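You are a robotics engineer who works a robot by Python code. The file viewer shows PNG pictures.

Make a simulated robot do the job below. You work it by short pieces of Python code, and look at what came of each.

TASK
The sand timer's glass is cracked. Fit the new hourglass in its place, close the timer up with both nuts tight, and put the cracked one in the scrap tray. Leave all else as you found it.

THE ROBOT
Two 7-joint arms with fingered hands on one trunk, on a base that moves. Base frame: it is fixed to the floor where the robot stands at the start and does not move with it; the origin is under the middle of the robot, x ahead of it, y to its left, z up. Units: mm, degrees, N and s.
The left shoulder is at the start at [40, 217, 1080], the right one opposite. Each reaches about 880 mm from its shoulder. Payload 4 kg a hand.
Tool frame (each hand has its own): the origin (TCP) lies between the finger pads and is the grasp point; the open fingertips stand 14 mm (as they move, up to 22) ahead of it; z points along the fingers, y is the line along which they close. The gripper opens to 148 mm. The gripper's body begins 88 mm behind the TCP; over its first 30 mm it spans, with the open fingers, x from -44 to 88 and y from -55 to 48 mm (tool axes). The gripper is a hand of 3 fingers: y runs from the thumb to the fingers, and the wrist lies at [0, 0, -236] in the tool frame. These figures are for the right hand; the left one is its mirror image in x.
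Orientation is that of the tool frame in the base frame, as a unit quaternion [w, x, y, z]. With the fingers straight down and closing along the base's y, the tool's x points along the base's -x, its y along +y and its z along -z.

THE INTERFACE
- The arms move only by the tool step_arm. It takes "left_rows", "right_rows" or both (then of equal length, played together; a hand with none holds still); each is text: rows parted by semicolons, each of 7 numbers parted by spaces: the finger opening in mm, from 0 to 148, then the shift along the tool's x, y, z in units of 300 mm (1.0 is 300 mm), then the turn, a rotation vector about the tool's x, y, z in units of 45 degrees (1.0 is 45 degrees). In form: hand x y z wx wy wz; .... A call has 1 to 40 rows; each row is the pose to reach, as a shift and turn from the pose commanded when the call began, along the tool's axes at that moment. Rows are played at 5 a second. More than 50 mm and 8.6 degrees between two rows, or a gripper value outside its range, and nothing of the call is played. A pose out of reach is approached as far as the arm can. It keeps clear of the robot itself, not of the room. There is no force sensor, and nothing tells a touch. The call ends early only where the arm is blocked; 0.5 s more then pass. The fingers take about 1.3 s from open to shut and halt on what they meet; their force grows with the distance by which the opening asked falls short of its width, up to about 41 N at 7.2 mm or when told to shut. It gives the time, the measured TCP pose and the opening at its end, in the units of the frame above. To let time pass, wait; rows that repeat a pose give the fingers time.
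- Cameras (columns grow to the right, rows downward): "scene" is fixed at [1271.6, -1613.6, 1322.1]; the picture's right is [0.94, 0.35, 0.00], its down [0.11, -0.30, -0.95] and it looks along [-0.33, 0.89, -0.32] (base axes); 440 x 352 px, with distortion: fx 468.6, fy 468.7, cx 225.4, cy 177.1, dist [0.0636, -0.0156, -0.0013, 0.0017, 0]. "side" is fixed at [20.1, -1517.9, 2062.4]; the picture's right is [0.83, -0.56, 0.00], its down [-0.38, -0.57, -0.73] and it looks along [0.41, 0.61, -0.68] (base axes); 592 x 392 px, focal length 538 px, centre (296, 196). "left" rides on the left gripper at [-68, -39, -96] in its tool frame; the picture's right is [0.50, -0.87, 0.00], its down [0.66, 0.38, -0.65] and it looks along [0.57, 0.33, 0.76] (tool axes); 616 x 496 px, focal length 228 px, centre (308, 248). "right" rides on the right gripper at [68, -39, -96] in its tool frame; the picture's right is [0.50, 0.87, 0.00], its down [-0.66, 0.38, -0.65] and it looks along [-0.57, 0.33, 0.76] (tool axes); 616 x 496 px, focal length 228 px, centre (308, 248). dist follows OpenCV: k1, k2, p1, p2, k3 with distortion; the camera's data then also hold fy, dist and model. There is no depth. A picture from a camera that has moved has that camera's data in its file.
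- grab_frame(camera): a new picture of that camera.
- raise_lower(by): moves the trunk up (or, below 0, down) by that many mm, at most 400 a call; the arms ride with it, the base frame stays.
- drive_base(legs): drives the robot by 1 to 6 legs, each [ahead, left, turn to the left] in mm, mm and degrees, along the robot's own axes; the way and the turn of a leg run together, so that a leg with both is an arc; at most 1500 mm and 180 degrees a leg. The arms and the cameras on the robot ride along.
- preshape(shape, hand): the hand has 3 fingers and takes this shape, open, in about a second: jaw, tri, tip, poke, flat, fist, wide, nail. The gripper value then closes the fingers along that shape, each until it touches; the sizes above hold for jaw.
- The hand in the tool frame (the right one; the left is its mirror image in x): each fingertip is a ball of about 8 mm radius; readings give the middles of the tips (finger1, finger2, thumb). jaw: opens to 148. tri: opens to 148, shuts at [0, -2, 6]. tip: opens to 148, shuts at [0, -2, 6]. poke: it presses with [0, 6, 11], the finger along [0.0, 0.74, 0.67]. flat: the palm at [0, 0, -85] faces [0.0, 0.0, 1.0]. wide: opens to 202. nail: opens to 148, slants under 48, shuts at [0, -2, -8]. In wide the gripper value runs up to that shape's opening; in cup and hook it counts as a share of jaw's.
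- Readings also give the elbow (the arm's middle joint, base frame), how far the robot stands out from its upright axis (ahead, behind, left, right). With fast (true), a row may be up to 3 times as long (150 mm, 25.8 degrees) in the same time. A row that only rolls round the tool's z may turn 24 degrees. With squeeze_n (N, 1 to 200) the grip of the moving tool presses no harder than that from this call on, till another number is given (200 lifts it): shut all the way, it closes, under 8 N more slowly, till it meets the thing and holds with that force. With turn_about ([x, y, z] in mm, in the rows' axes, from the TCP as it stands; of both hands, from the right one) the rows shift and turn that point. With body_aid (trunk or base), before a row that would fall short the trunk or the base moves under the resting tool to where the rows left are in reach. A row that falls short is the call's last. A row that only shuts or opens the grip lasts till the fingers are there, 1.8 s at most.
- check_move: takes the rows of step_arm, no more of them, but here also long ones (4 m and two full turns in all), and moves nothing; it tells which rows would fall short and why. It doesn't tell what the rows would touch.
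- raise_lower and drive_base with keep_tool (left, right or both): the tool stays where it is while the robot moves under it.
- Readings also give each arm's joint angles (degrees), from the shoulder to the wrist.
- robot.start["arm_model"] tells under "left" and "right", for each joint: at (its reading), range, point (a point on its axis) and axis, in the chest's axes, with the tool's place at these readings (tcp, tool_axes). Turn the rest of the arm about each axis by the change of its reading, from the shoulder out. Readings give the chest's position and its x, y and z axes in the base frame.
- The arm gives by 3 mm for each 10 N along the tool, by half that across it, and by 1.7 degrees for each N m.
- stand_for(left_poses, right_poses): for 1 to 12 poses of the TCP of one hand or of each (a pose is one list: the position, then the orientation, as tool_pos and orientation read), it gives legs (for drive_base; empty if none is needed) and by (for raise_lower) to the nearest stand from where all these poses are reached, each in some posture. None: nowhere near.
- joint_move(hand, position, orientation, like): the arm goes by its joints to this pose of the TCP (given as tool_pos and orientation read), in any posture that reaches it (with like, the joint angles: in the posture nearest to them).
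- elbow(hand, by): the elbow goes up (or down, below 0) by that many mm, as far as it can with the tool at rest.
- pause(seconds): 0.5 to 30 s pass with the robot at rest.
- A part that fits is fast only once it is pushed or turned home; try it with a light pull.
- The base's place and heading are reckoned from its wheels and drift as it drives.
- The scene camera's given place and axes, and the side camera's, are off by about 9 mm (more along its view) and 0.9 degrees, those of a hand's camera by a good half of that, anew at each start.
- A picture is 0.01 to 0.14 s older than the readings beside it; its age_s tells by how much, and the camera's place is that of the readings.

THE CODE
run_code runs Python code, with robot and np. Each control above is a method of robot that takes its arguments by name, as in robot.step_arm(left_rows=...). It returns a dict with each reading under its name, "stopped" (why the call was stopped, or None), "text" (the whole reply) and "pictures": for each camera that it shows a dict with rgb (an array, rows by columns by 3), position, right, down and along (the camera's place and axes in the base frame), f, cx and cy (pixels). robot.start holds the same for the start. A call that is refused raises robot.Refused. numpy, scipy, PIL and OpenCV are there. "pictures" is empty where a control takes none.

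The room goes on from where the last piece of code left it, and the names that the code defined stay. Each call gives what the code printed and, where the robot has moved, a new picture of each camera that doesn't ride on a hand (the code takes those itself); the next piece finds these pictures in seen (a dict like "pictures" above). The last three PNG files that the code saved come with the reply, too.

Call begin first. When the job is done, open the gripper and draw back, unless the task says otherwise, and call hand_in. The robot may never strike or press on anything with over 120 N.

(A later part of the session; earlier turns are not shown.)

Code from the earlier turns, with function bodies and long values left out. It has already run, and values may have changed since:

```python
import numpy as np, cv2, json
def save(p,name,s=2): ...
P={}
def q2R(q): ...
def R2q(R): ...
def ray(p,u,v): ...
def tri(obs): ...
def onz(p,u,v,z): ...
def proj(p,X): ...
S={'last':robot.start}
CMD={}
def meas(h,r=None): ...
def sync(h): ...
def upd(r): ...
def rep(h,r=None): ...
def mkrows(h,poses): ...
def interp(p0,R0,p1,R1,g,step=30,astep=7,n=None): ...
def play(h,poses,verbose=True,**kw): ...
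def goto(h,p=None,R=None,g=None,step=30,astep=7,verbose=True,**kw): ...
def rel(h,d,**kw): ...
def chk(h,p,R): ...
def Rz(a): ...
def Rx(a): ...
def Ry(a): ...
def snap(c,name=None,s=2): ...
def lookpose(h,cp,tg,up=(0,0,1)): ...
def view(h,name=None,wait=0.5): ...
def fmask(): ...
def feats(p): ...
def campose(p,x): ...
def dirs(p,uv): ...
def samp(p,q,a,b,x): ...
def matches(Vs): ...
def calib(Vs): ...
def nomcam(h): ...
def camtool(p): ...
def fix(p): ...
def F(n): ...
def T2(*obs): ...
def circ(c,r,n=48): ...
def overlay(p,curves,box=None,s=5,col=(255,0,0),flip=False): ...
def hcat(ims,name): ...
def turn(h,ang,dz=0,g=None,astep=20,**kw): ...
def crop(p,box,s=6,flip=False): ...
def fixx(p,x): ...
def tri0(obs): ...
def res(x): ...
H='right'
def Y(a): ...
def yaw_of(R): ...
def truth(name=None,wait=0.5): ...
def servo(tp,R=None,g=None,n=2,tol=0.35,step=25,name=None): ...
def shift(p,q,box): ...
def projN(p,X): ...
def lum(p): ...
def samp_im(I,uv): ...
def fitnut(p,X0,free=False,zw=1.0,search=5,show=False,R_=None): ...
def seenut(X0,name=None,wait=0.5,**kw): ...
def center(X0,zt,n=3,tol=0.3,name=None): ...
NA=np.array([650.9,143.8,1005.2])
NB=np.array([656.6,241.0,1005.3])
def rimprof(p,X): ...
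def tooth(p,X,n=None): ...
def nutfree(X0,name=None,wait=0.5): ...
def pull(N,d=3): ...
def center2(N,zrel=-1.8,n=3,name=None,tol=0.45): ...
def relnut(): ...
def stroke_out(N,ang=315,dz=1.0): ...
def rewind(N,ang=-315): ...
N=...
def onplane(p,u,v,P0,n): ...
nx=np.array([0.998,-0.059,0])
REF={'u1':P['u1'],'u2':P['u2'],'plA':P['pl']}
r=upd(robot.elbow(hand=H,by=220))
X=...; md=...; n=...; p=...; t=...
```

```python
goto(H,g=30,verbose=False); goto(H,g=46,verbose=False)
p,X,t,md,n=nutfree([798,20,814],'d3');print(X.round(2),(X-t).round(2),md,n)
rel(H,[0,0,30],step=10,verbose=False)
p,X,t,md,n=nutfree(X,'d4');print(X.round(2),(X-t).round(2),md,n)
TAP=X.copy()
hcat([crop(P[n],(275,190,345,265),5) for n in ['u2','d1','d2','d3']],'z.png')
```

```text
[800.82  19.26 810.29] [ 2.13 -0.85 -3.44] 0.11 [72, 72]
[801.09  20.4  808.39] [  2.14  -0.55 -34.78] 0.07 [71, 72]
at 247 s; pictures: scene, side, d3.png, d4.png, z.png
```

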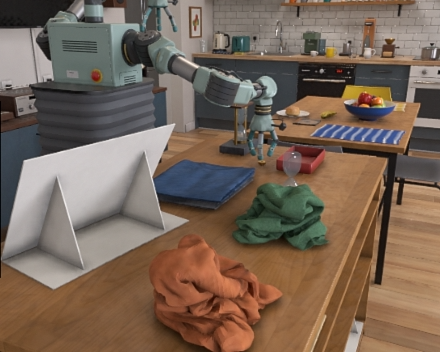

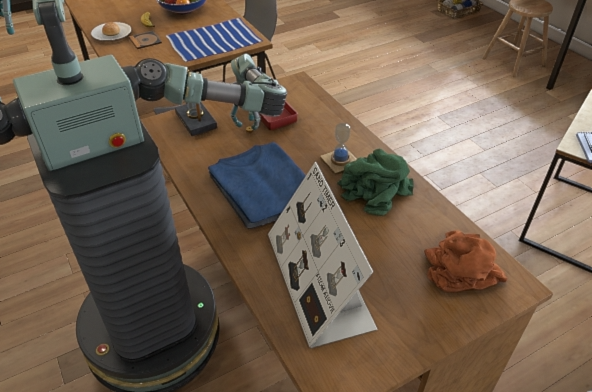

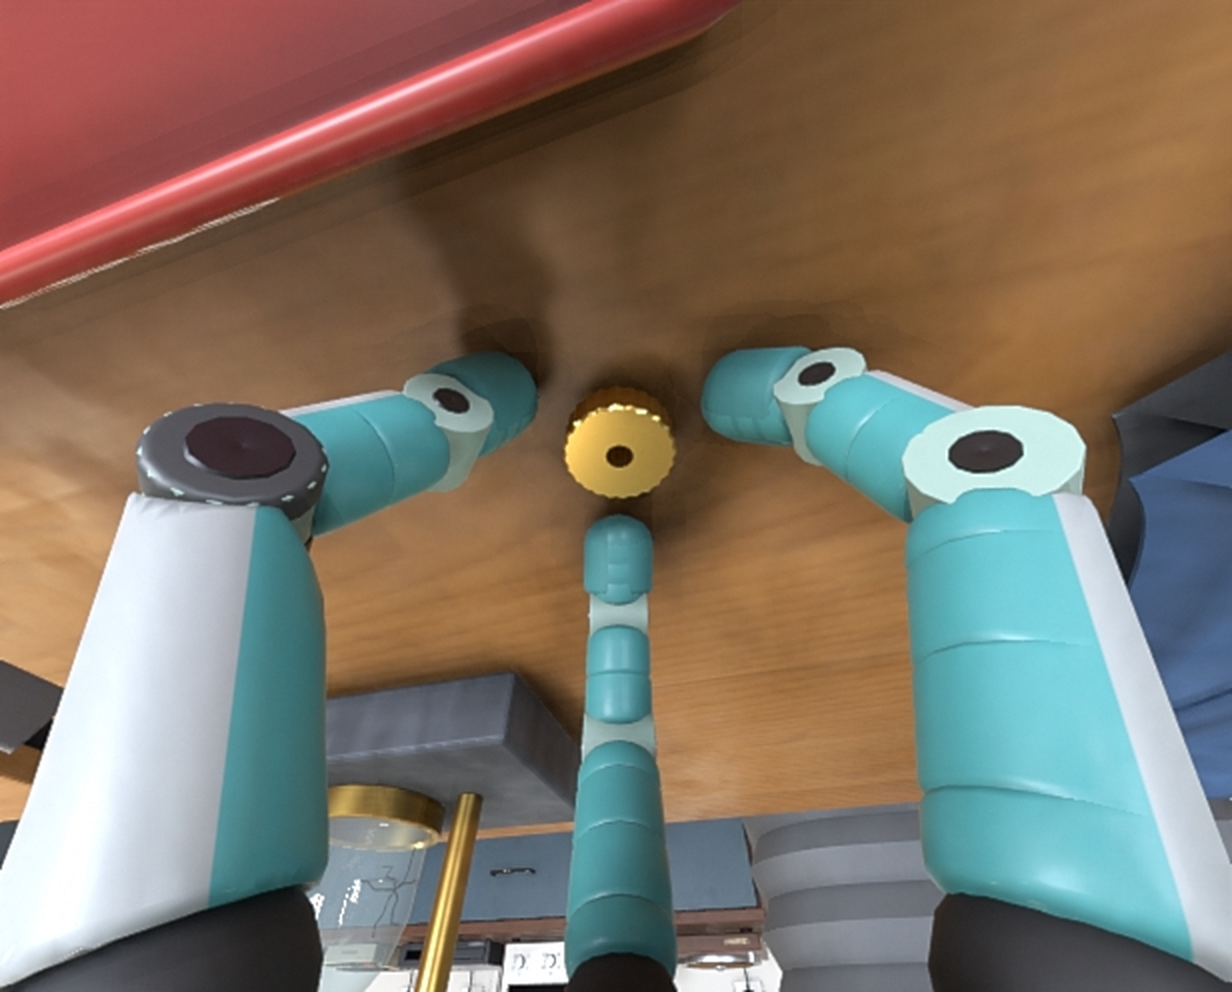

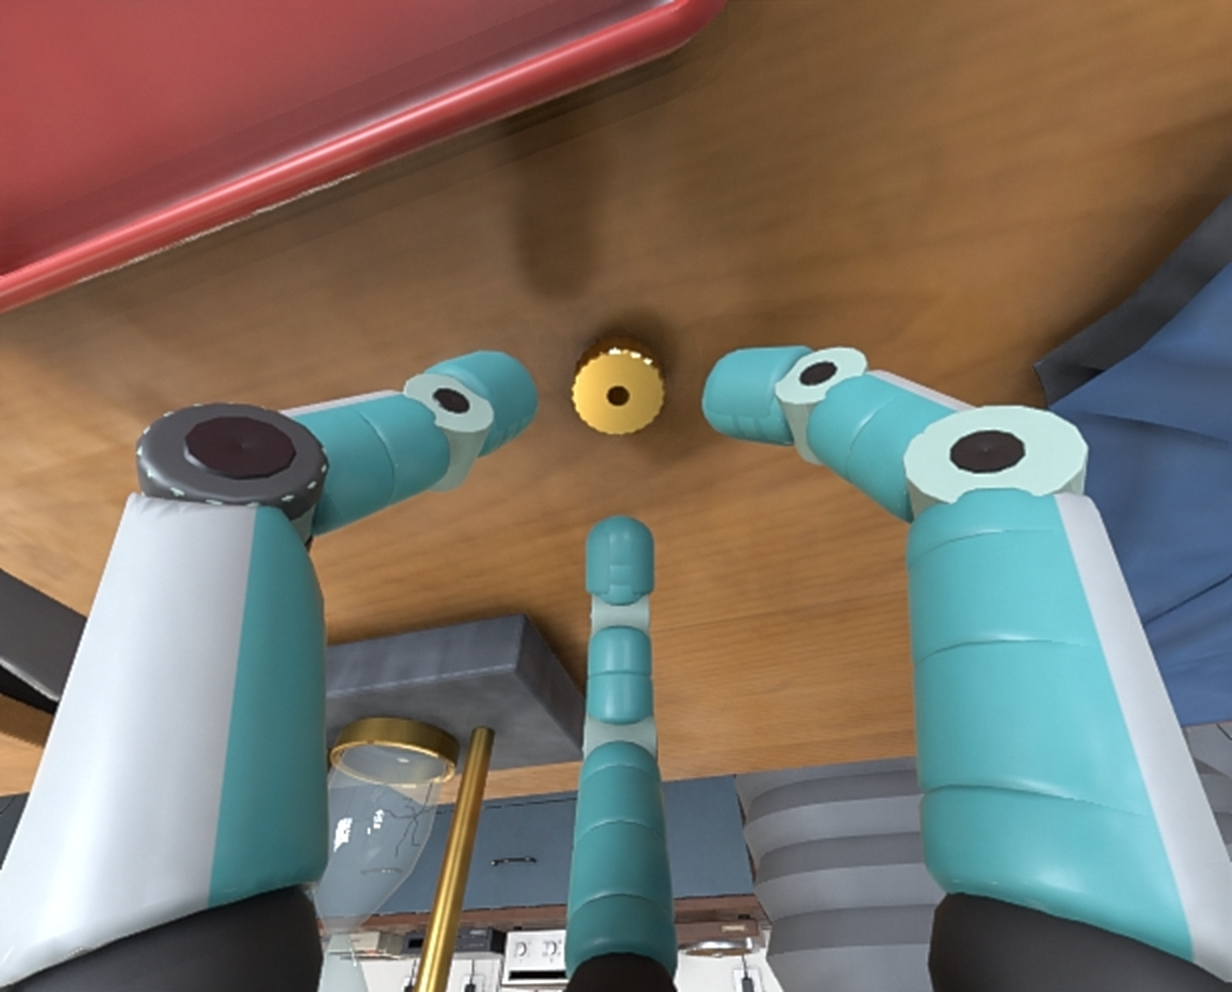

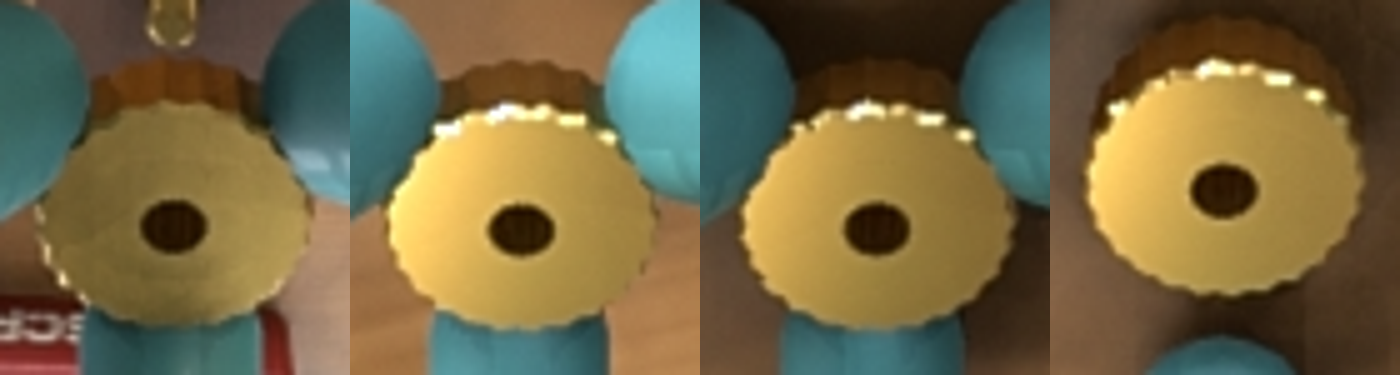

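```python
obs=[]
def nutpx(p,X0):
    X=fitnut(p,X0)[0];return (fix(p),*proj(fix(p),X))
obs=[nutpx(P['d3'],[801,20,810]),nutpx(P['d4'],[801,20,810])]
for a in [-60,-50]:
    turn(H,a,verbose=False);p=view(H,'d5');obs.append(nutpx(p,[801,20,810]))
print(tri(obs), S['last'][H+'_joint angles'])
```

```text
(array([801.9,  19.7, 811. ]), [0.8, 0.5, 0.5, 0.7]) [-45.9, 54.4, 48.0, 111.4, -153.4, 117.3, 110.7]
at 250 s; pictures: scene, side, d5.png
```

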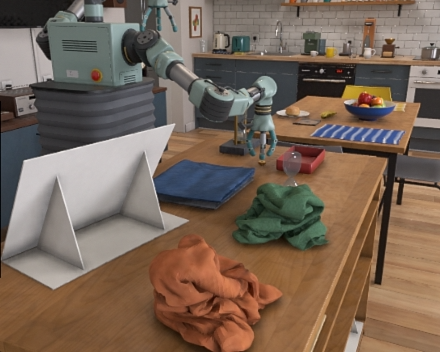

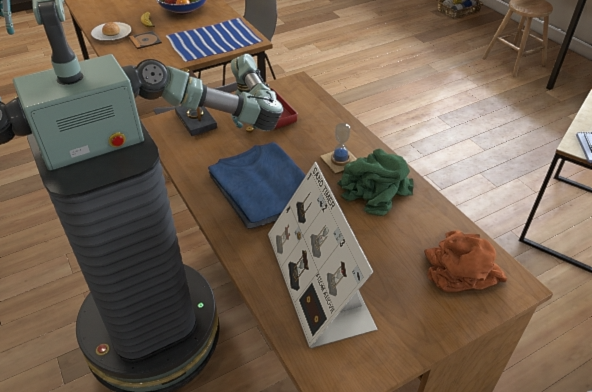

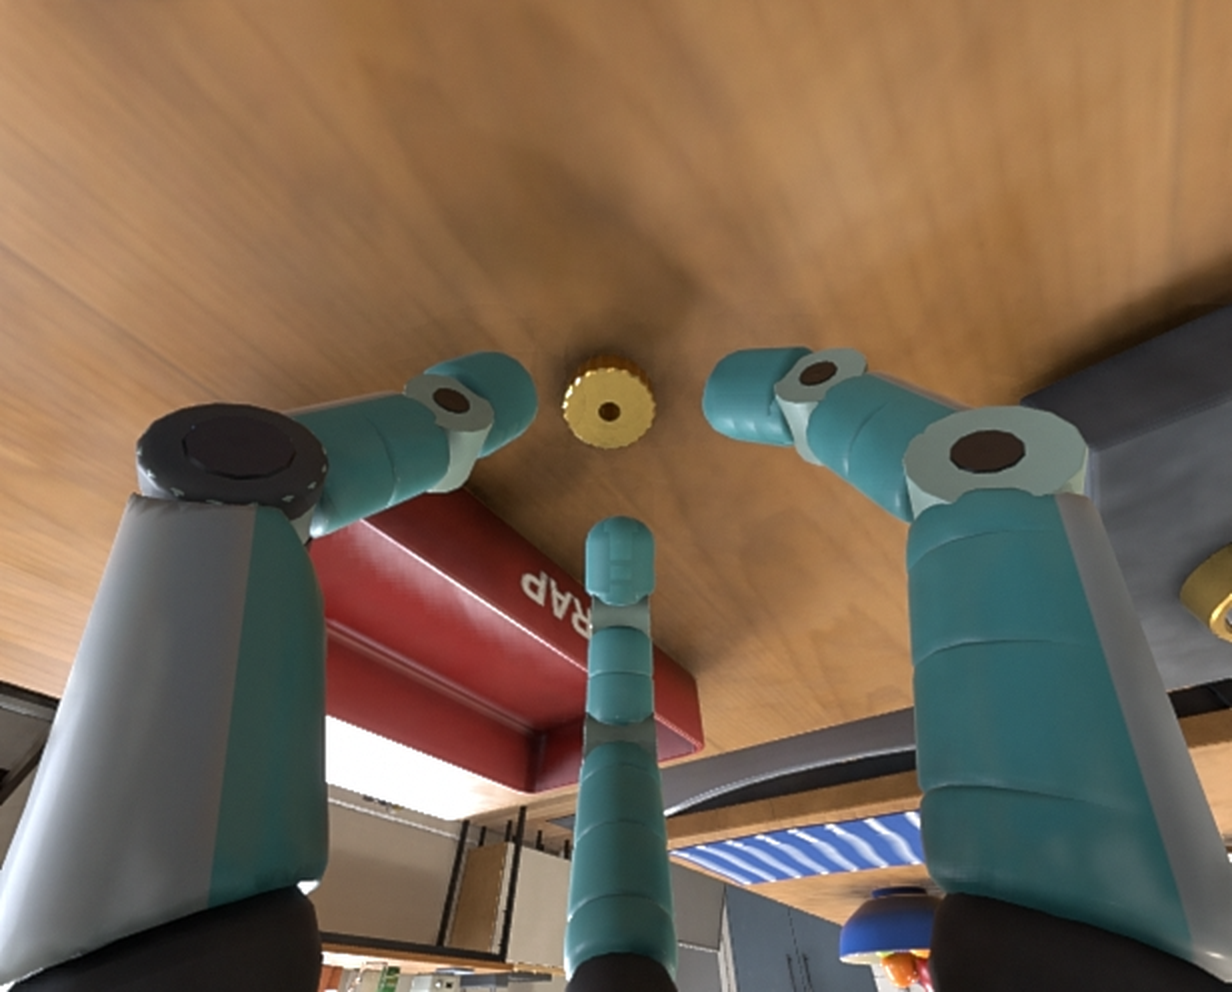

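```python
TAP=np.array([801.9,19.7,811.0])
goto(H,[800,20,1060],step=35)
goto(H,[NB[0],NB[1],1060],Y(25))
print(S['last'][H+'_elbow'])
p=servo([NB[0],NB[1],1028],n=1,tol=1.0,g=46)
X=center2(NB,zrel=-22.5,n=2)
rel(H,[0,0,-20.5],step=7,verbose=False)
X=center2(NB,n=4,name='n6')
```

```text
right t 252.5 pos [ 798.6   22.2 1061.7] q [0.0, -0.183, 0.983, -0.003] grip 46.2  err [-1.4  2.2  1.7] rot 0.4 J [-67.8, 67.6, 93.5, 115.2, -153.9, 155.2, 93.0] stopped: None
right t 254.9 pos [ 654.1  243.8 1058.7] q [-0.001, -0.215, 0.977, -0.004] grip 46.2  err [-2.5  2.8 -1.3] rot 0.5 J [-51.3, 107.1, 56.8, 109.6, -114.3, 110.3, 150.4] stopped: None
[769.0, -16.7, 1289.6]
servo err [-0.44 -1.04  0.19] [-0.29 -0.01 -0.18] J [-51.6, 106.5, 51.9, 110.7, -113.3, 103.5, 153.5] it 1
centre: nut [ 657.24  238.73 1004.67] e [ 0.06 -0.63  0.3 ] md 0.11 [72, 72] tooth (24, 2.3, 7.7) it 1
centre: nut [ 657.76  239.43 1005.2 ] e [ 0.32  0.39 -0.21] md 0.09 [64, 72] tooth (24, 1.8, 6.3) it 0
at 261 s; pictures: scene, side, n6.png
```

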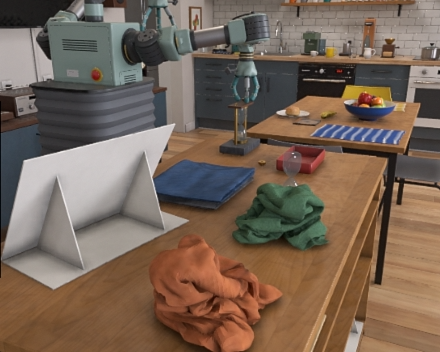

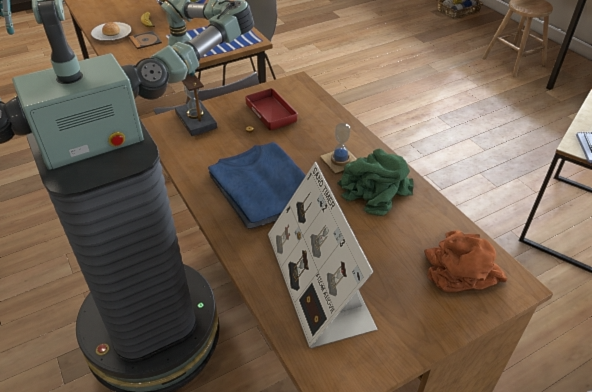

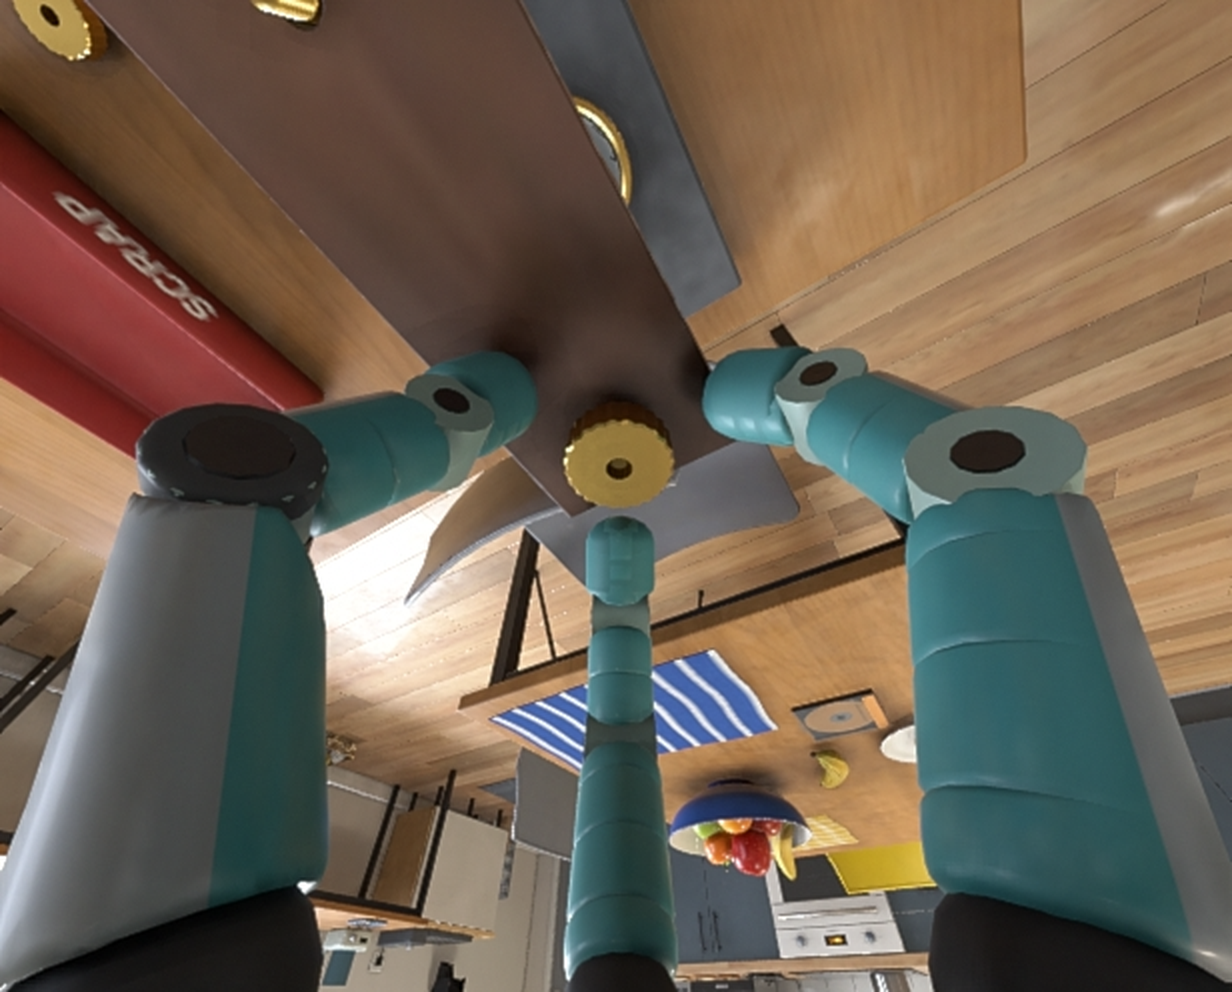

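```python
N=np.array([657.5,239.2,1005.2]);TB=0
def ph(N):
    p,X,t,md,n=nutfree(N);return tooth(p,X,24),round(yaw_of(camtool(p)[1]),1),S['last'][H+'_grip_width'],(X-t).round(1)
for sq in [2,4,7,11,16]:
    goto(H,g=0,squeeze_n=sq,verbose=False); upd(robot.pause(seconds=1.0))
    a=ph(N); turn(H,3.5,astep=2,verbose=False); b=ph(N); turn(H,3.5,astep=2,verbose=False); c=ph(N)
    print(sq,a,b,c)
    mv=(c[0][1]-2.2+3)%15-3
    if mv>3: TB=mv;break
```

```text
2 ((24, 1.5, 7.0), np.float64(24.7), 24.0, array([ 1.1,  1.5, -3.3])) ((24, 2.5, 6.0), np.float64(28.5), 23.7, array([ 0.9,  1.6, -3.9])) ((24, 2.6, 5.8), np.float64(32.0), 23.9, array([ 0.8,  1.5, -3.7]))
4 ((24, 2.9, 4.8), np.float64(32.0), 22.7, array([ 0.9,  1.4, -3.7])) ((24, 3.6, 5.2), np.float64(35.4), 22.2, array([ 1.1,  1.8, -4. ])) ((24, 6.8, 5.1), np.float64(38.8), 22.2, array([ 0.9,  1.7, -4.2]))
at 271 s; pictures: scene, side
```

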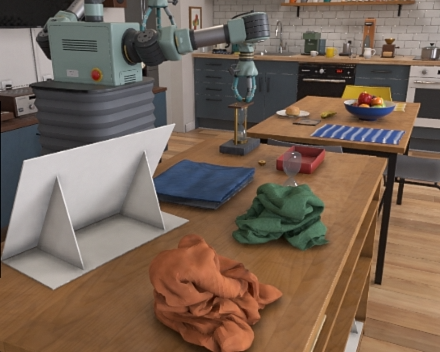

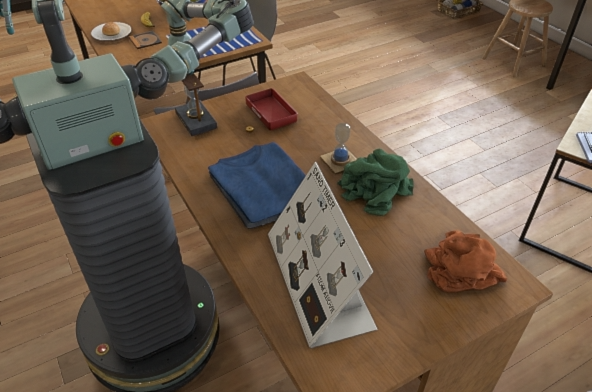

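```python
d=stroke_out(N,ang=295);TB+=295;print('TB',TB,S['last'][H+'_joint angles'])
rel(H,[0,0,-3],verbose=False)
N=np.array([N[0],N[1],NB[2]+TB/360]);X=rewind(N)
for k in range(3):
    d=stroke_out(N);TB+=315;print('TB',TB,S['last'][H+'_joint angles'])
    if d>1.7: print('free?');break
    rel(H,[0,0,-3],verbose=False)
    N=np.array([N[0],N[1],NB[2]+TB/360]);X=rewind(N)
```

```text
pull: tcp dz 1.1 / -0.5, nut z 1004.6 -> 1005.2, rel [ 1.9  0.3 -3.3] -> [ 1.6  0.4 -3.7]
TB 299.6 [-35.7, 114.5, 23.8, 111.4, -100.0, 83.1, -149.2]
centre: nut [ 656.36  239.43 1007.25] e [-0.29  0.29 -0.54] md 0.08 [59, 72] tooth (24, 3.0, 6.8) it 0
pull: tcp dz -0.7 / -1.9, nut z 1007.1 -> 1005.8, rel [ 1.5  1.  -3.2] -> [ 1.4  1.  -3.7]
TB 614.6 [-35.3, 114.8, 23.7, 111.2, -99.7, 83.6, -149.8]
centre: nut [ 656.26  240.01 1008.3 ] e [-0.11  0.13 -0.47] md 0.09 [61, 72] tooth (24, 1.6, 5.8) it 0
pull: tcp dz 0.9 / -0.2, nut z 1007.3 -> 1007.6, rel [ 1.4  0.5 -3.6] -> [ 1.7  0.4 -4.2]
TB 929.6 [-35.4, 114.6, 23.8, 111.5, -100.1, 83.3, -149.1]
centre: nut [ 656.82  239.93 1008.99] e [ 0.54 -0.08 -0.52] md 0.08 [59, 72] tooth (24, 0.7, 5.9) it 0
pull: tcp dz -0.0 / 0.9, nut z 1007.6 -> 1007.0, rel [ 2.2 -0.1 -3.7] -> [ 1.8  0.1 -4.3]
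TB 1244.6 [-35.0, 114.9, 23.4, 111.4, -99.7, 83.3, -149.3]
centre: nut [ 657.67  239.38 1009.01] e [-0.13 -0.14  0.08] md 0.06 [59, 72] tooth (24, 0.1, 6.0) it 0
at 324 s; pictures: scene, side, pl.png, n6.png
```

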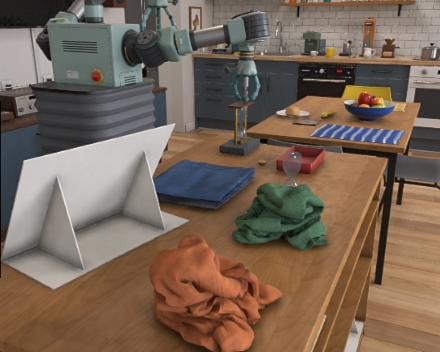

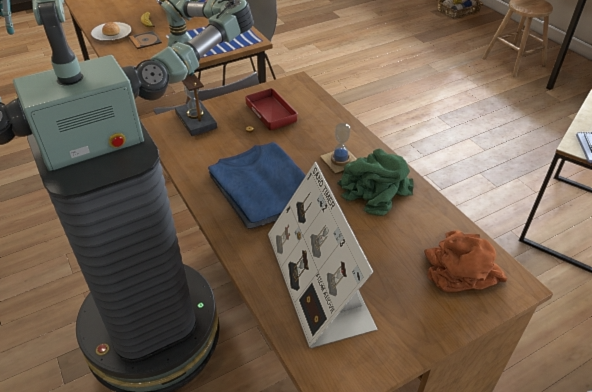

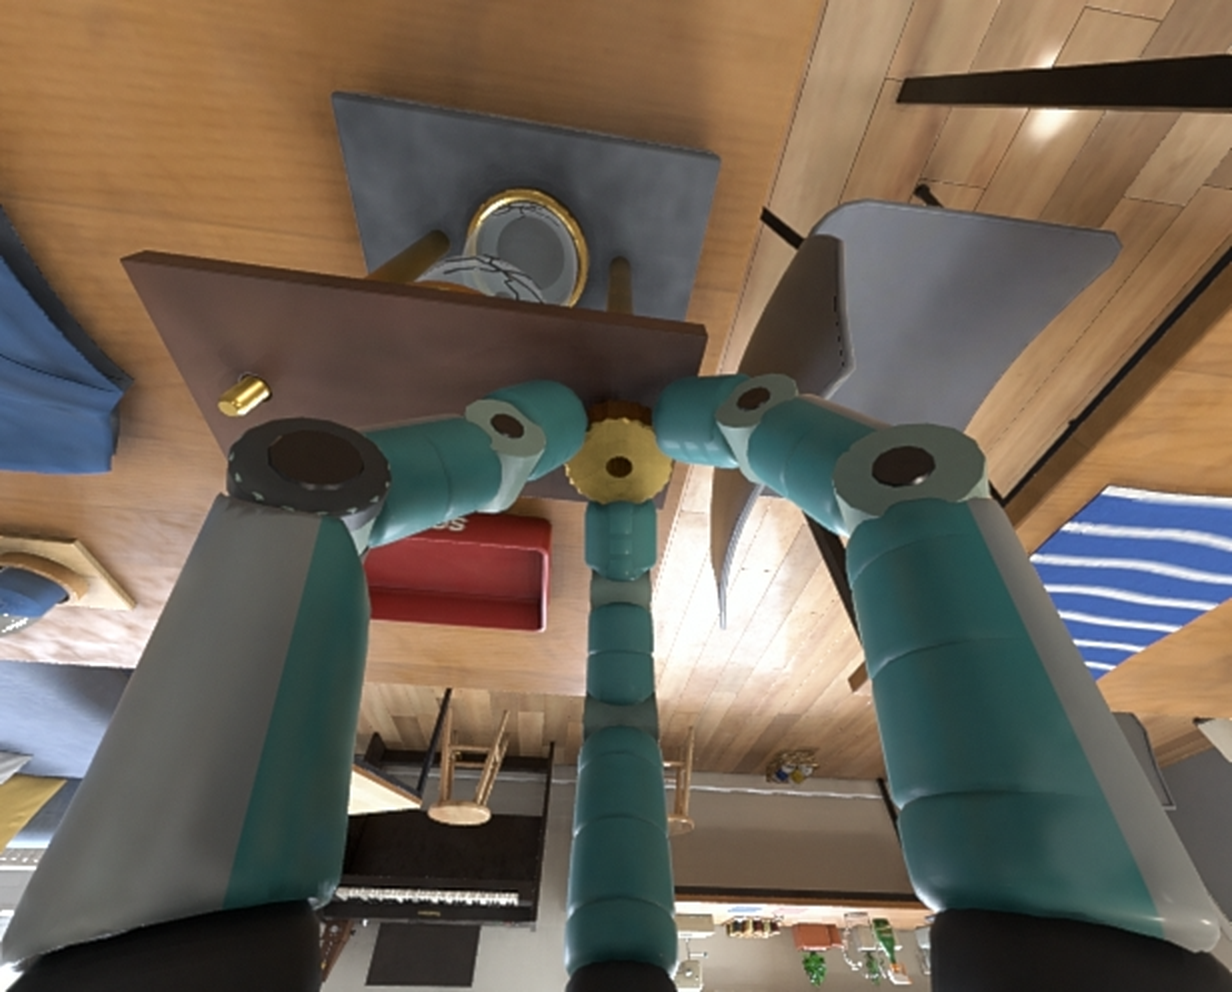

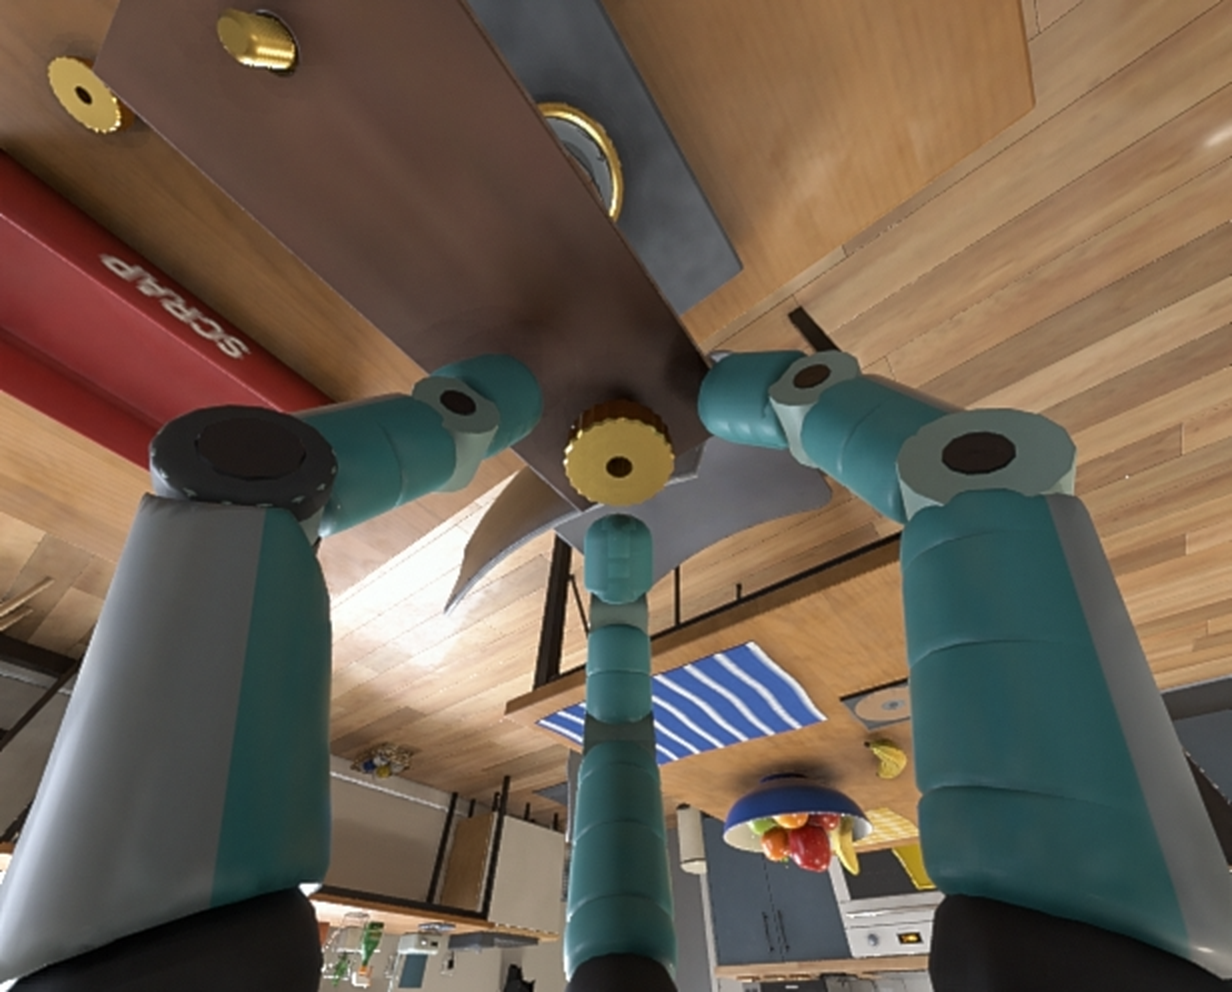

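```python
goto(H,g=0,verbose=False,squeeze_n=15)
rel(H,[0,0,3.5],verbose=False)
p,X0,t0,md,n=nutfree(N);print(X0.round(1),t0.round(1),p['tool'][0])
for k in range(7):
    turn(H,45,dz=0.12,astep=15,verbose=False);TB+=45
    p,X,t,md,n=nutfree(N+[0,0,1],'pl');print(TB,X.round(1),t.round(1),p['tool'][0],S['last'][H+'_grip_width'])
```

```text
[ 657.5  239.9 1008.1] [ 656.7  238.6 1012.2] [ 658.3  239.3 1012.9]
1289.6 [ 657.6  241.6 1007.6] [ 658.1  239.1 1013.2] [ 658.6  239.3 1013.2] 19.9
1334.6 [ 656.6  239.5 1006.8] [ 658.5  239.  1011.4] [ 658.9  241.  1013.3] 20.2
1379.6 [ 655.   240.1 1008.4] [ 657.1  241.2 1013.2] [ 657.9  240.9 1015.2] 20.2
1424.6 [ 656.7  239.9 1009.5] [ 656.9  241.  1012.6] [ 659.4  241.3 1014.2] 20.1
1469.6 [ 656.9  238.9 1013.8] [ 655.9  239.4 1015.7] [ 657.9  242.1 1017.1] 20.1
1514.6 [ 657.   239.8 1013.4] [ 655.5  239.9 1016.2] [ 657.8  242.2 1017.1] 21.0
1559.6 [ 659.   241.5 1011.5] [ 656.   240.5 1016.5] [ 657.9  240.4 1016.7] 21.1
at 338 s; pictures: scene, side, pl.png
```

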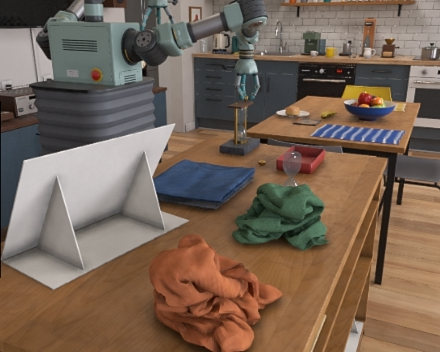

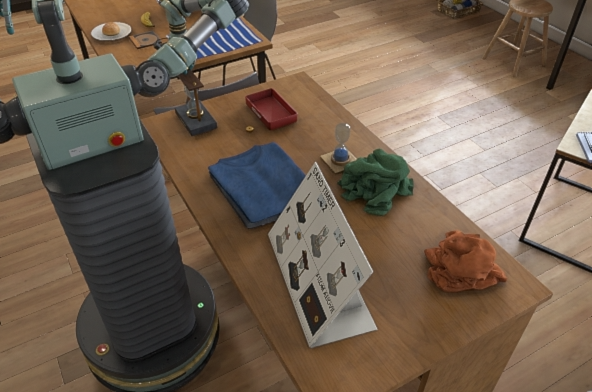

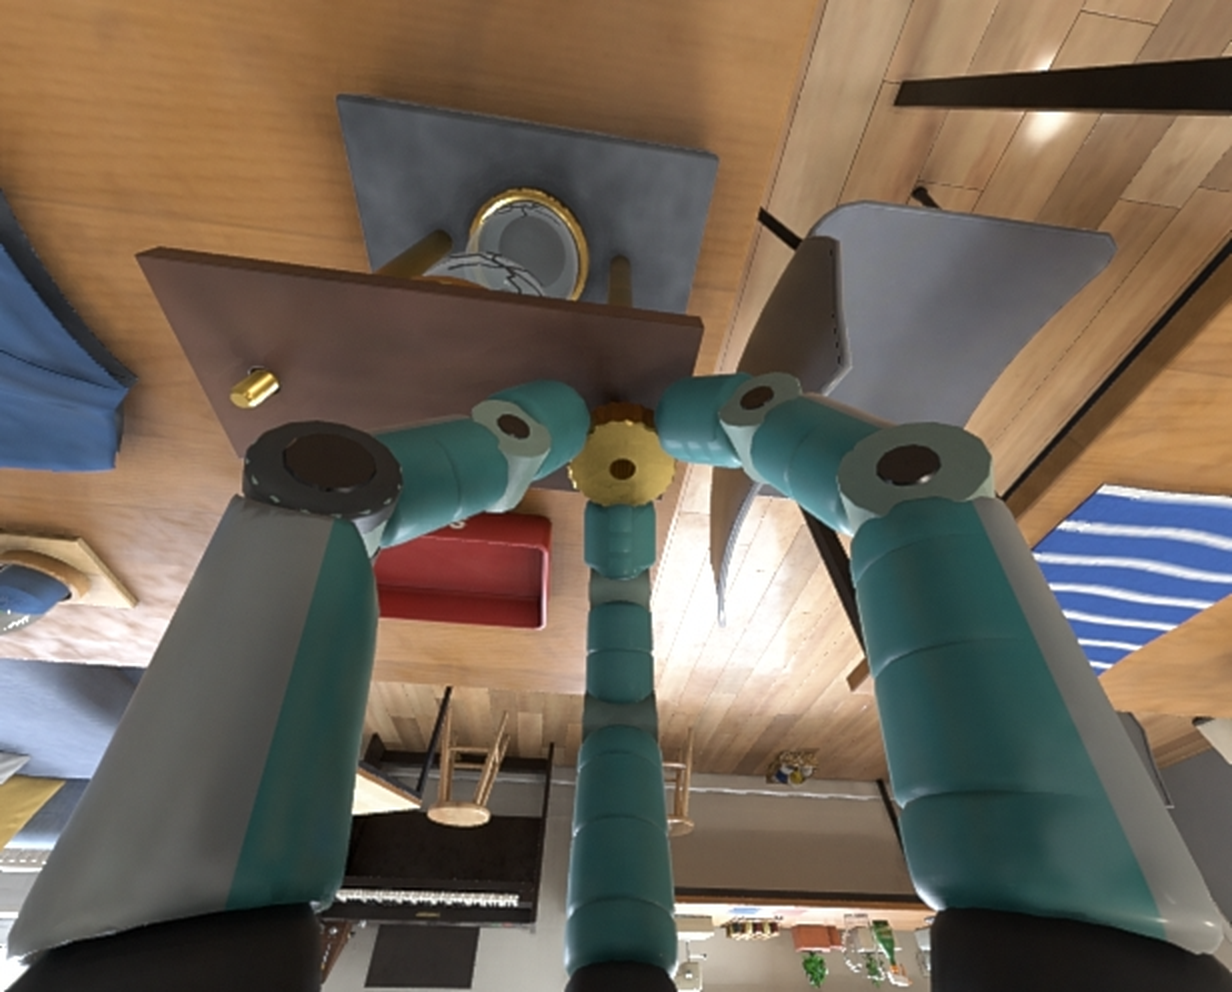

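```python
rel(H,[0,0,-3.5],verbose=False)
goto(H,g=44,verbose=False)
turn(H,-230,astep=23,verbose=False)
N=np.array([657.2,239.8,1009.3])
X=center2(N,zrel=-0.3,n=4,name='n6')
goto(H,g=0,verbose=False,squeeze_n=10)
turn(H,25,dz=0.5,verbose=False)
d=pull(N)
rel(H,[0,0,8],step=2,verbose=False)
p,X,t,md,n=nutfree(N+[0,0,11.5],'u3');print(X.round(2),(X-t).round(2),md,n,S['last'][H+'_grip_width'])
```

```text
centre: nut [ 656.1   241.61 1008.39] e [-0.04  0.19 -0.41] md 0.11 [69, 72] tooth (24, 1.1, 7.0) it 1
pull: tcp dz 3.6 / 3.5, nut z 1007.4 -> 1012.3, rel [-0.3 -0.6 -1. ] -> [ 2.8 -2.4  0.4]
[ 657.33  240.89 1018.76] [ 0.97 -0.29 -0.68] 0.07 [70, 72] 24.4
at 351 s; pictures: scene, side, n6.png, pl.png, u3.png
```

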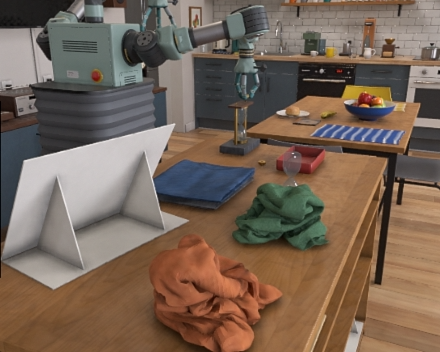

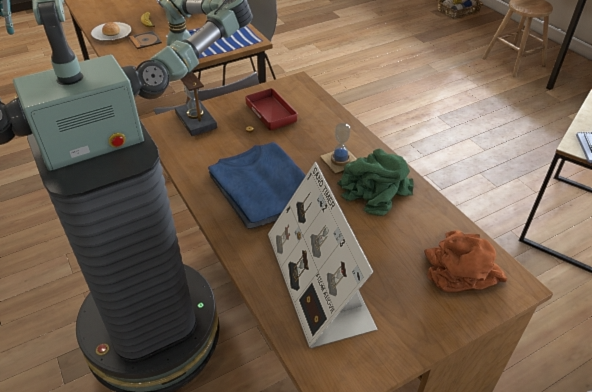

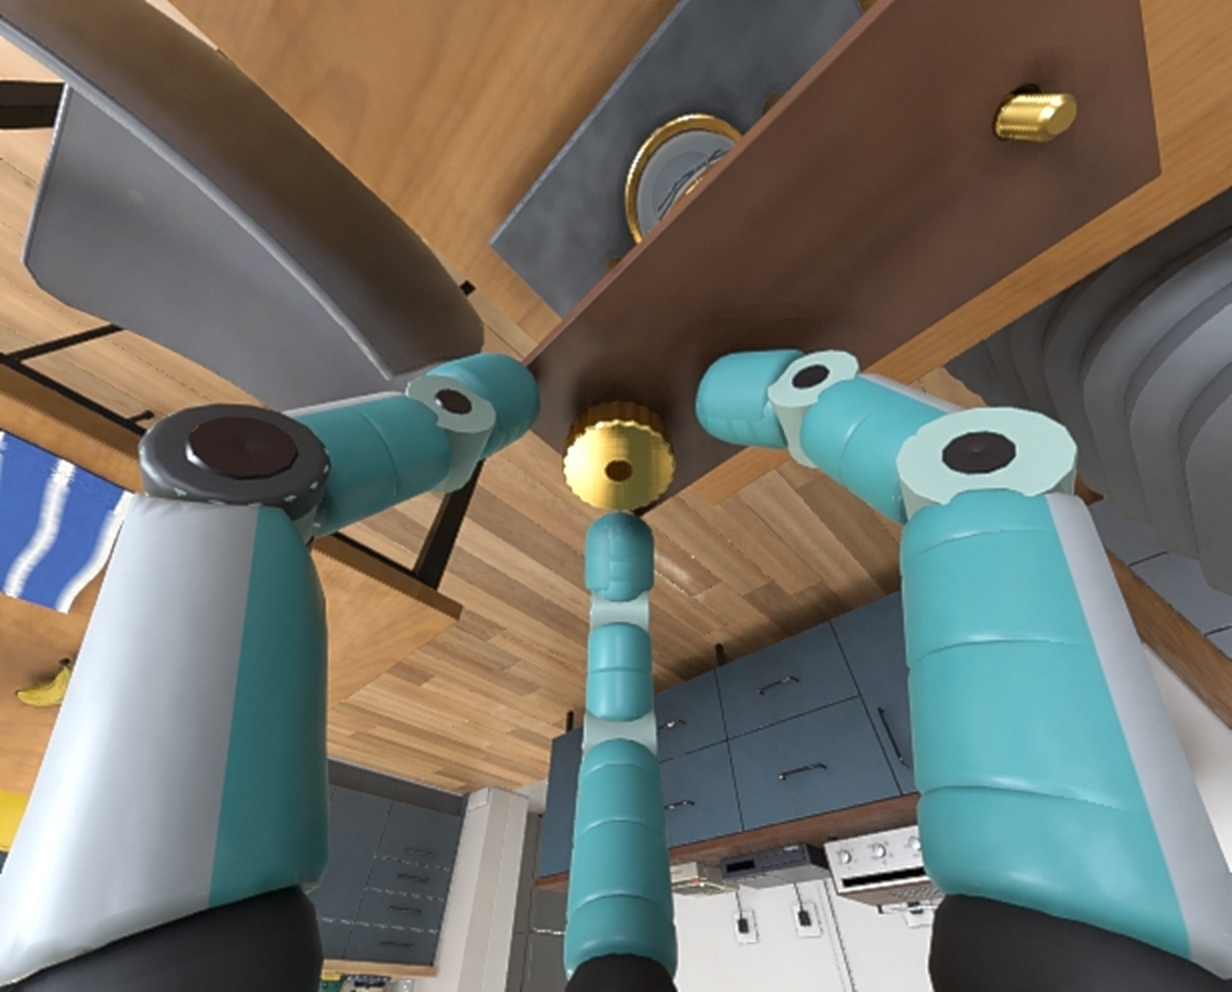

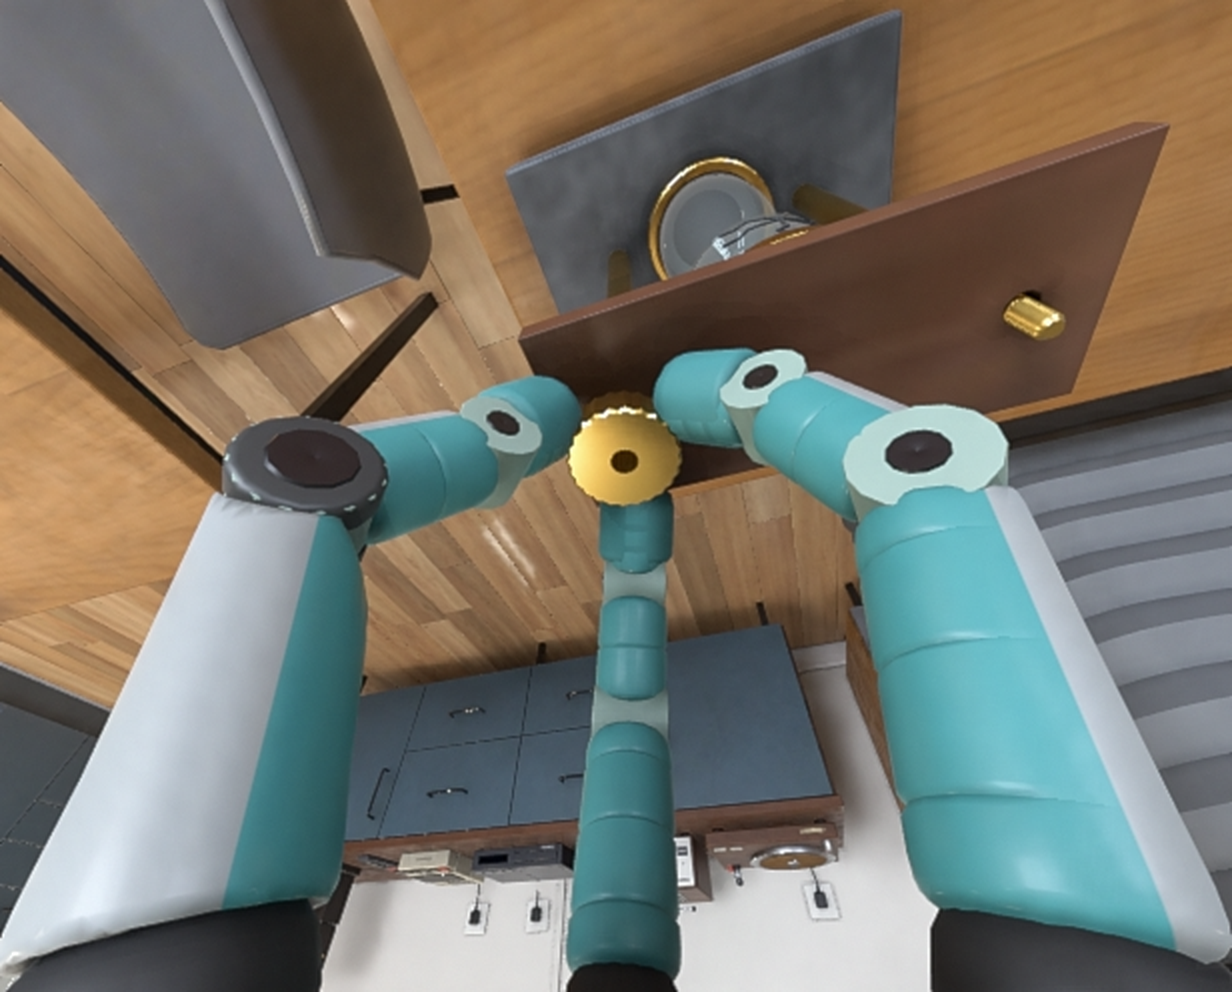

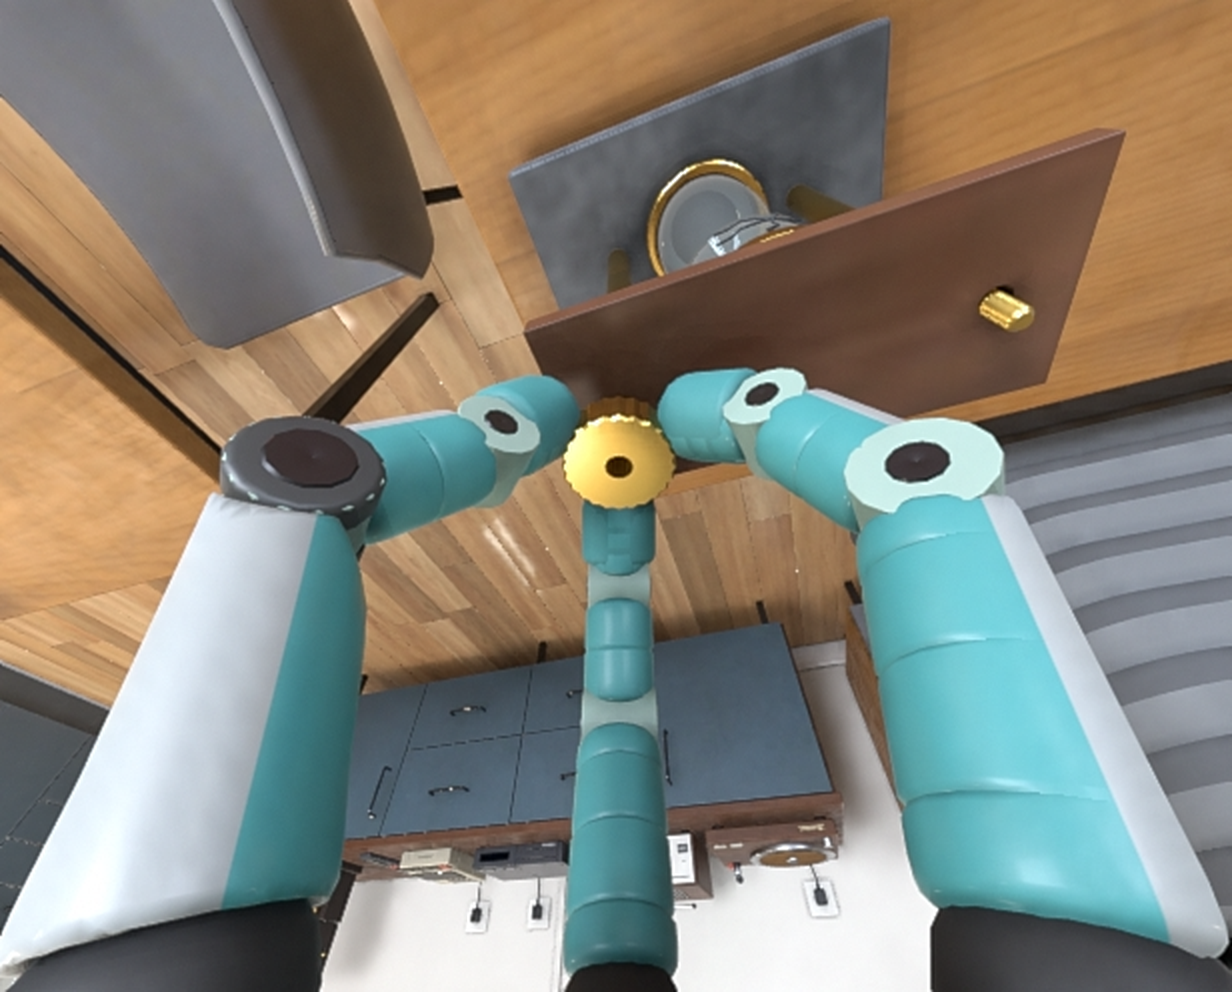

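```python
print('shirt corner',onz(F('d1'),997/2,348/2,800),'tray corner',onz(F('d1'),700/2,55/2,840))
rel(H,[0,0,20],step=5,verbose=False)
p,X,t,md,n=nutfree(X+[0,0,20],'u4');print(X.round(2),(X-t).round(2),md,n);REF['u4']=P['u4']
rel(H,[0,0,20],verbose=False)
goto(H,[855,-5,1060],Y(130),step=25)
goto(H,[855,-5,850],step=25);print(S['last'][H+'_elbow'])
p=servo([855,-5,822],n=1,tol=0.8)
for dz in [-6,-2,-2,-1.5]:
    rel(H,[0,0,dz],step=3,verbose=False)
    p,X,t,md,n=nutfree(CMD[H][0]-[0,0,1],'d2');print(CMD[H][0].round(1),t.round(1),p['tool'][0],(X-t).round(2),md,n)
```

```text
shirt corner [ 765.6 -105.   800. ] tray corner [869.  -17.9 840. ]
[ 655.88  242.19 1038.69] [-0.57  0.64 -2.31] 0.1 [70, 72]
right t 356.7 pos [ 856.2   -3.9 1060.2] q [0.0, 0.907, -0.422, -0.001] grip 23.2  err [1.2 1.1 0.2] rot 0.2 J [-67.8, 66.0, 95.4, 103.5, -163.4, 159.6, -34.6] stopped: None
right t 359.0 pos [857.3  -4.8 853.3] q [0.0, 0.906, -0.422, 0.001] grip 23.4  err [2.3 0.2 3.3] rot 0.1 J [-46.5, 54.0, 55.0, 100.5, -153.4, 118.6, -12.0] stopped: None
[729.1, -255.6, 1071.9]
!! t: 360.0
left_tool_pos: [175.9, 398.2, 1268.6]
left_orientation: [0.0, -0.691, 0.723, -0.002]
left_grip_width: 147.9
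left_shape: jaw
left_fingertips: [[-71.4, 40.6, 6.2], [70.7, 40.9, 6.4], [0.2, -82.3, 5.7]]
left_joint angles: [125.8, 7.3, -103.3, 56.5, -102.5, 129.4, -87.6]
left_elbow: [-13.4, 211.6, 1427.9]
right_tool_pos: [853.8, 2.2, 847.6]
right_orientation: [-0.014, 0.907, -0.42, 0.007]
right_grip_width: 27.9
right_shape: tri
right_fingertips: [[13.3, 18.9, 5.0], [-18.4, 10.6, 7.0], [0.1, -11.1, -1.7]]
right_joint angles: [-47.2, 54.4, 52.6, 100.0, -150.3, 112.2, -7.9]
right_elbow: [728.9, -255.3, 1077.7]
right joints allow a turn about the tool's z of: [190.0, -180.0]
trunk travel le
right t 360.0 pos [853.8   2.2 847.6] q [-0.014, 0.907, -0.42, 0.007] grip 27.9  err [-1.2  7.2 25.6] rot 1.8 J [-47.2, 54.4, 52.6, 100.0, -150.3, 112.2, -7.9] stopped: None
servo err [-3.49  8.33 21.84] [ 1.08 -0.85  0.48] J [-47.0, 54.5, 52.3, 99.6, -149.8, 112.2, -8.3] it 0
[855.  -5. 816.] [856.5  -6.7 818.7] [858.7  -5.5 819.4] [-4.2  -0.92 -2.96] 0.14 [38, 42]
[855.  -5. 814.] [857.4  -5.6 819.1] [858.2  -5.2 819.2] [-4.05 -0.85 -2.9 ] 0.16 [36, 35]
[855.  -5. 812.] [857.7  -6.1 819.8] [857.7  -4.6 821.1] [-4.64 -0.48 -3.36] 0.17 [34, 26]
!! t: 365.2
left_tool_pos: [181.1, 396.1, 1270.6]
left_orientation: [-0.001, -0.691, 0.722, -0.001]
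left_grip_width: 147.9
left_shape: jaw
left_fingertips: [[-71.4, 40.6, 6.2], [70.7, 40.9, 6.4], [0.2, -82.3, 5.7]]
left_joint angles: [125.9, 7.4, -103.3, 56.7, -102.4, 129.4, -87.5]
left_elbow: [-12.2, 208.9, 1427.3]
right_tool_pos: [857.4, -4.6, 820.8]
right_orientation: [-0.008, 0.906, -0.424, 0.012]
right_grip_width: 22.8
right_shape: tri
right_fingertips: [[14.4, 13.1, 5.7], [-16.8, 8.3, 6.9], [0.1, -17.4, 4.9]]
right_joint angles: [-45.6, 53.1, 49.0, 98.4, -151.7, 109.5, -7.1]
right_elbow: [722.1, -255.2, 1064.7]
right joints allow a turn about the tool's z of: [190.0, -180.0]
trunk travel 
right t 365.2 pos [857.4  -4.6 820.8] q [-0.008, 0.906, -0.424, 0.012] grip 22.8  err [ 2.4  0.4 10.3] rot 1.7 J [-45.6, 53.1, 49.0, 98.4, -151.7, 109.5, -7.1] stopped: None
[855.   -5.  810.5] [857.8  -4.8 818.5] [857.7  -4.4 820.7] [-5.43 -0.4  -4.64] 0.22 [33, 23]
at 366 s; pictures: scene, side, u4.png, d2.png
```

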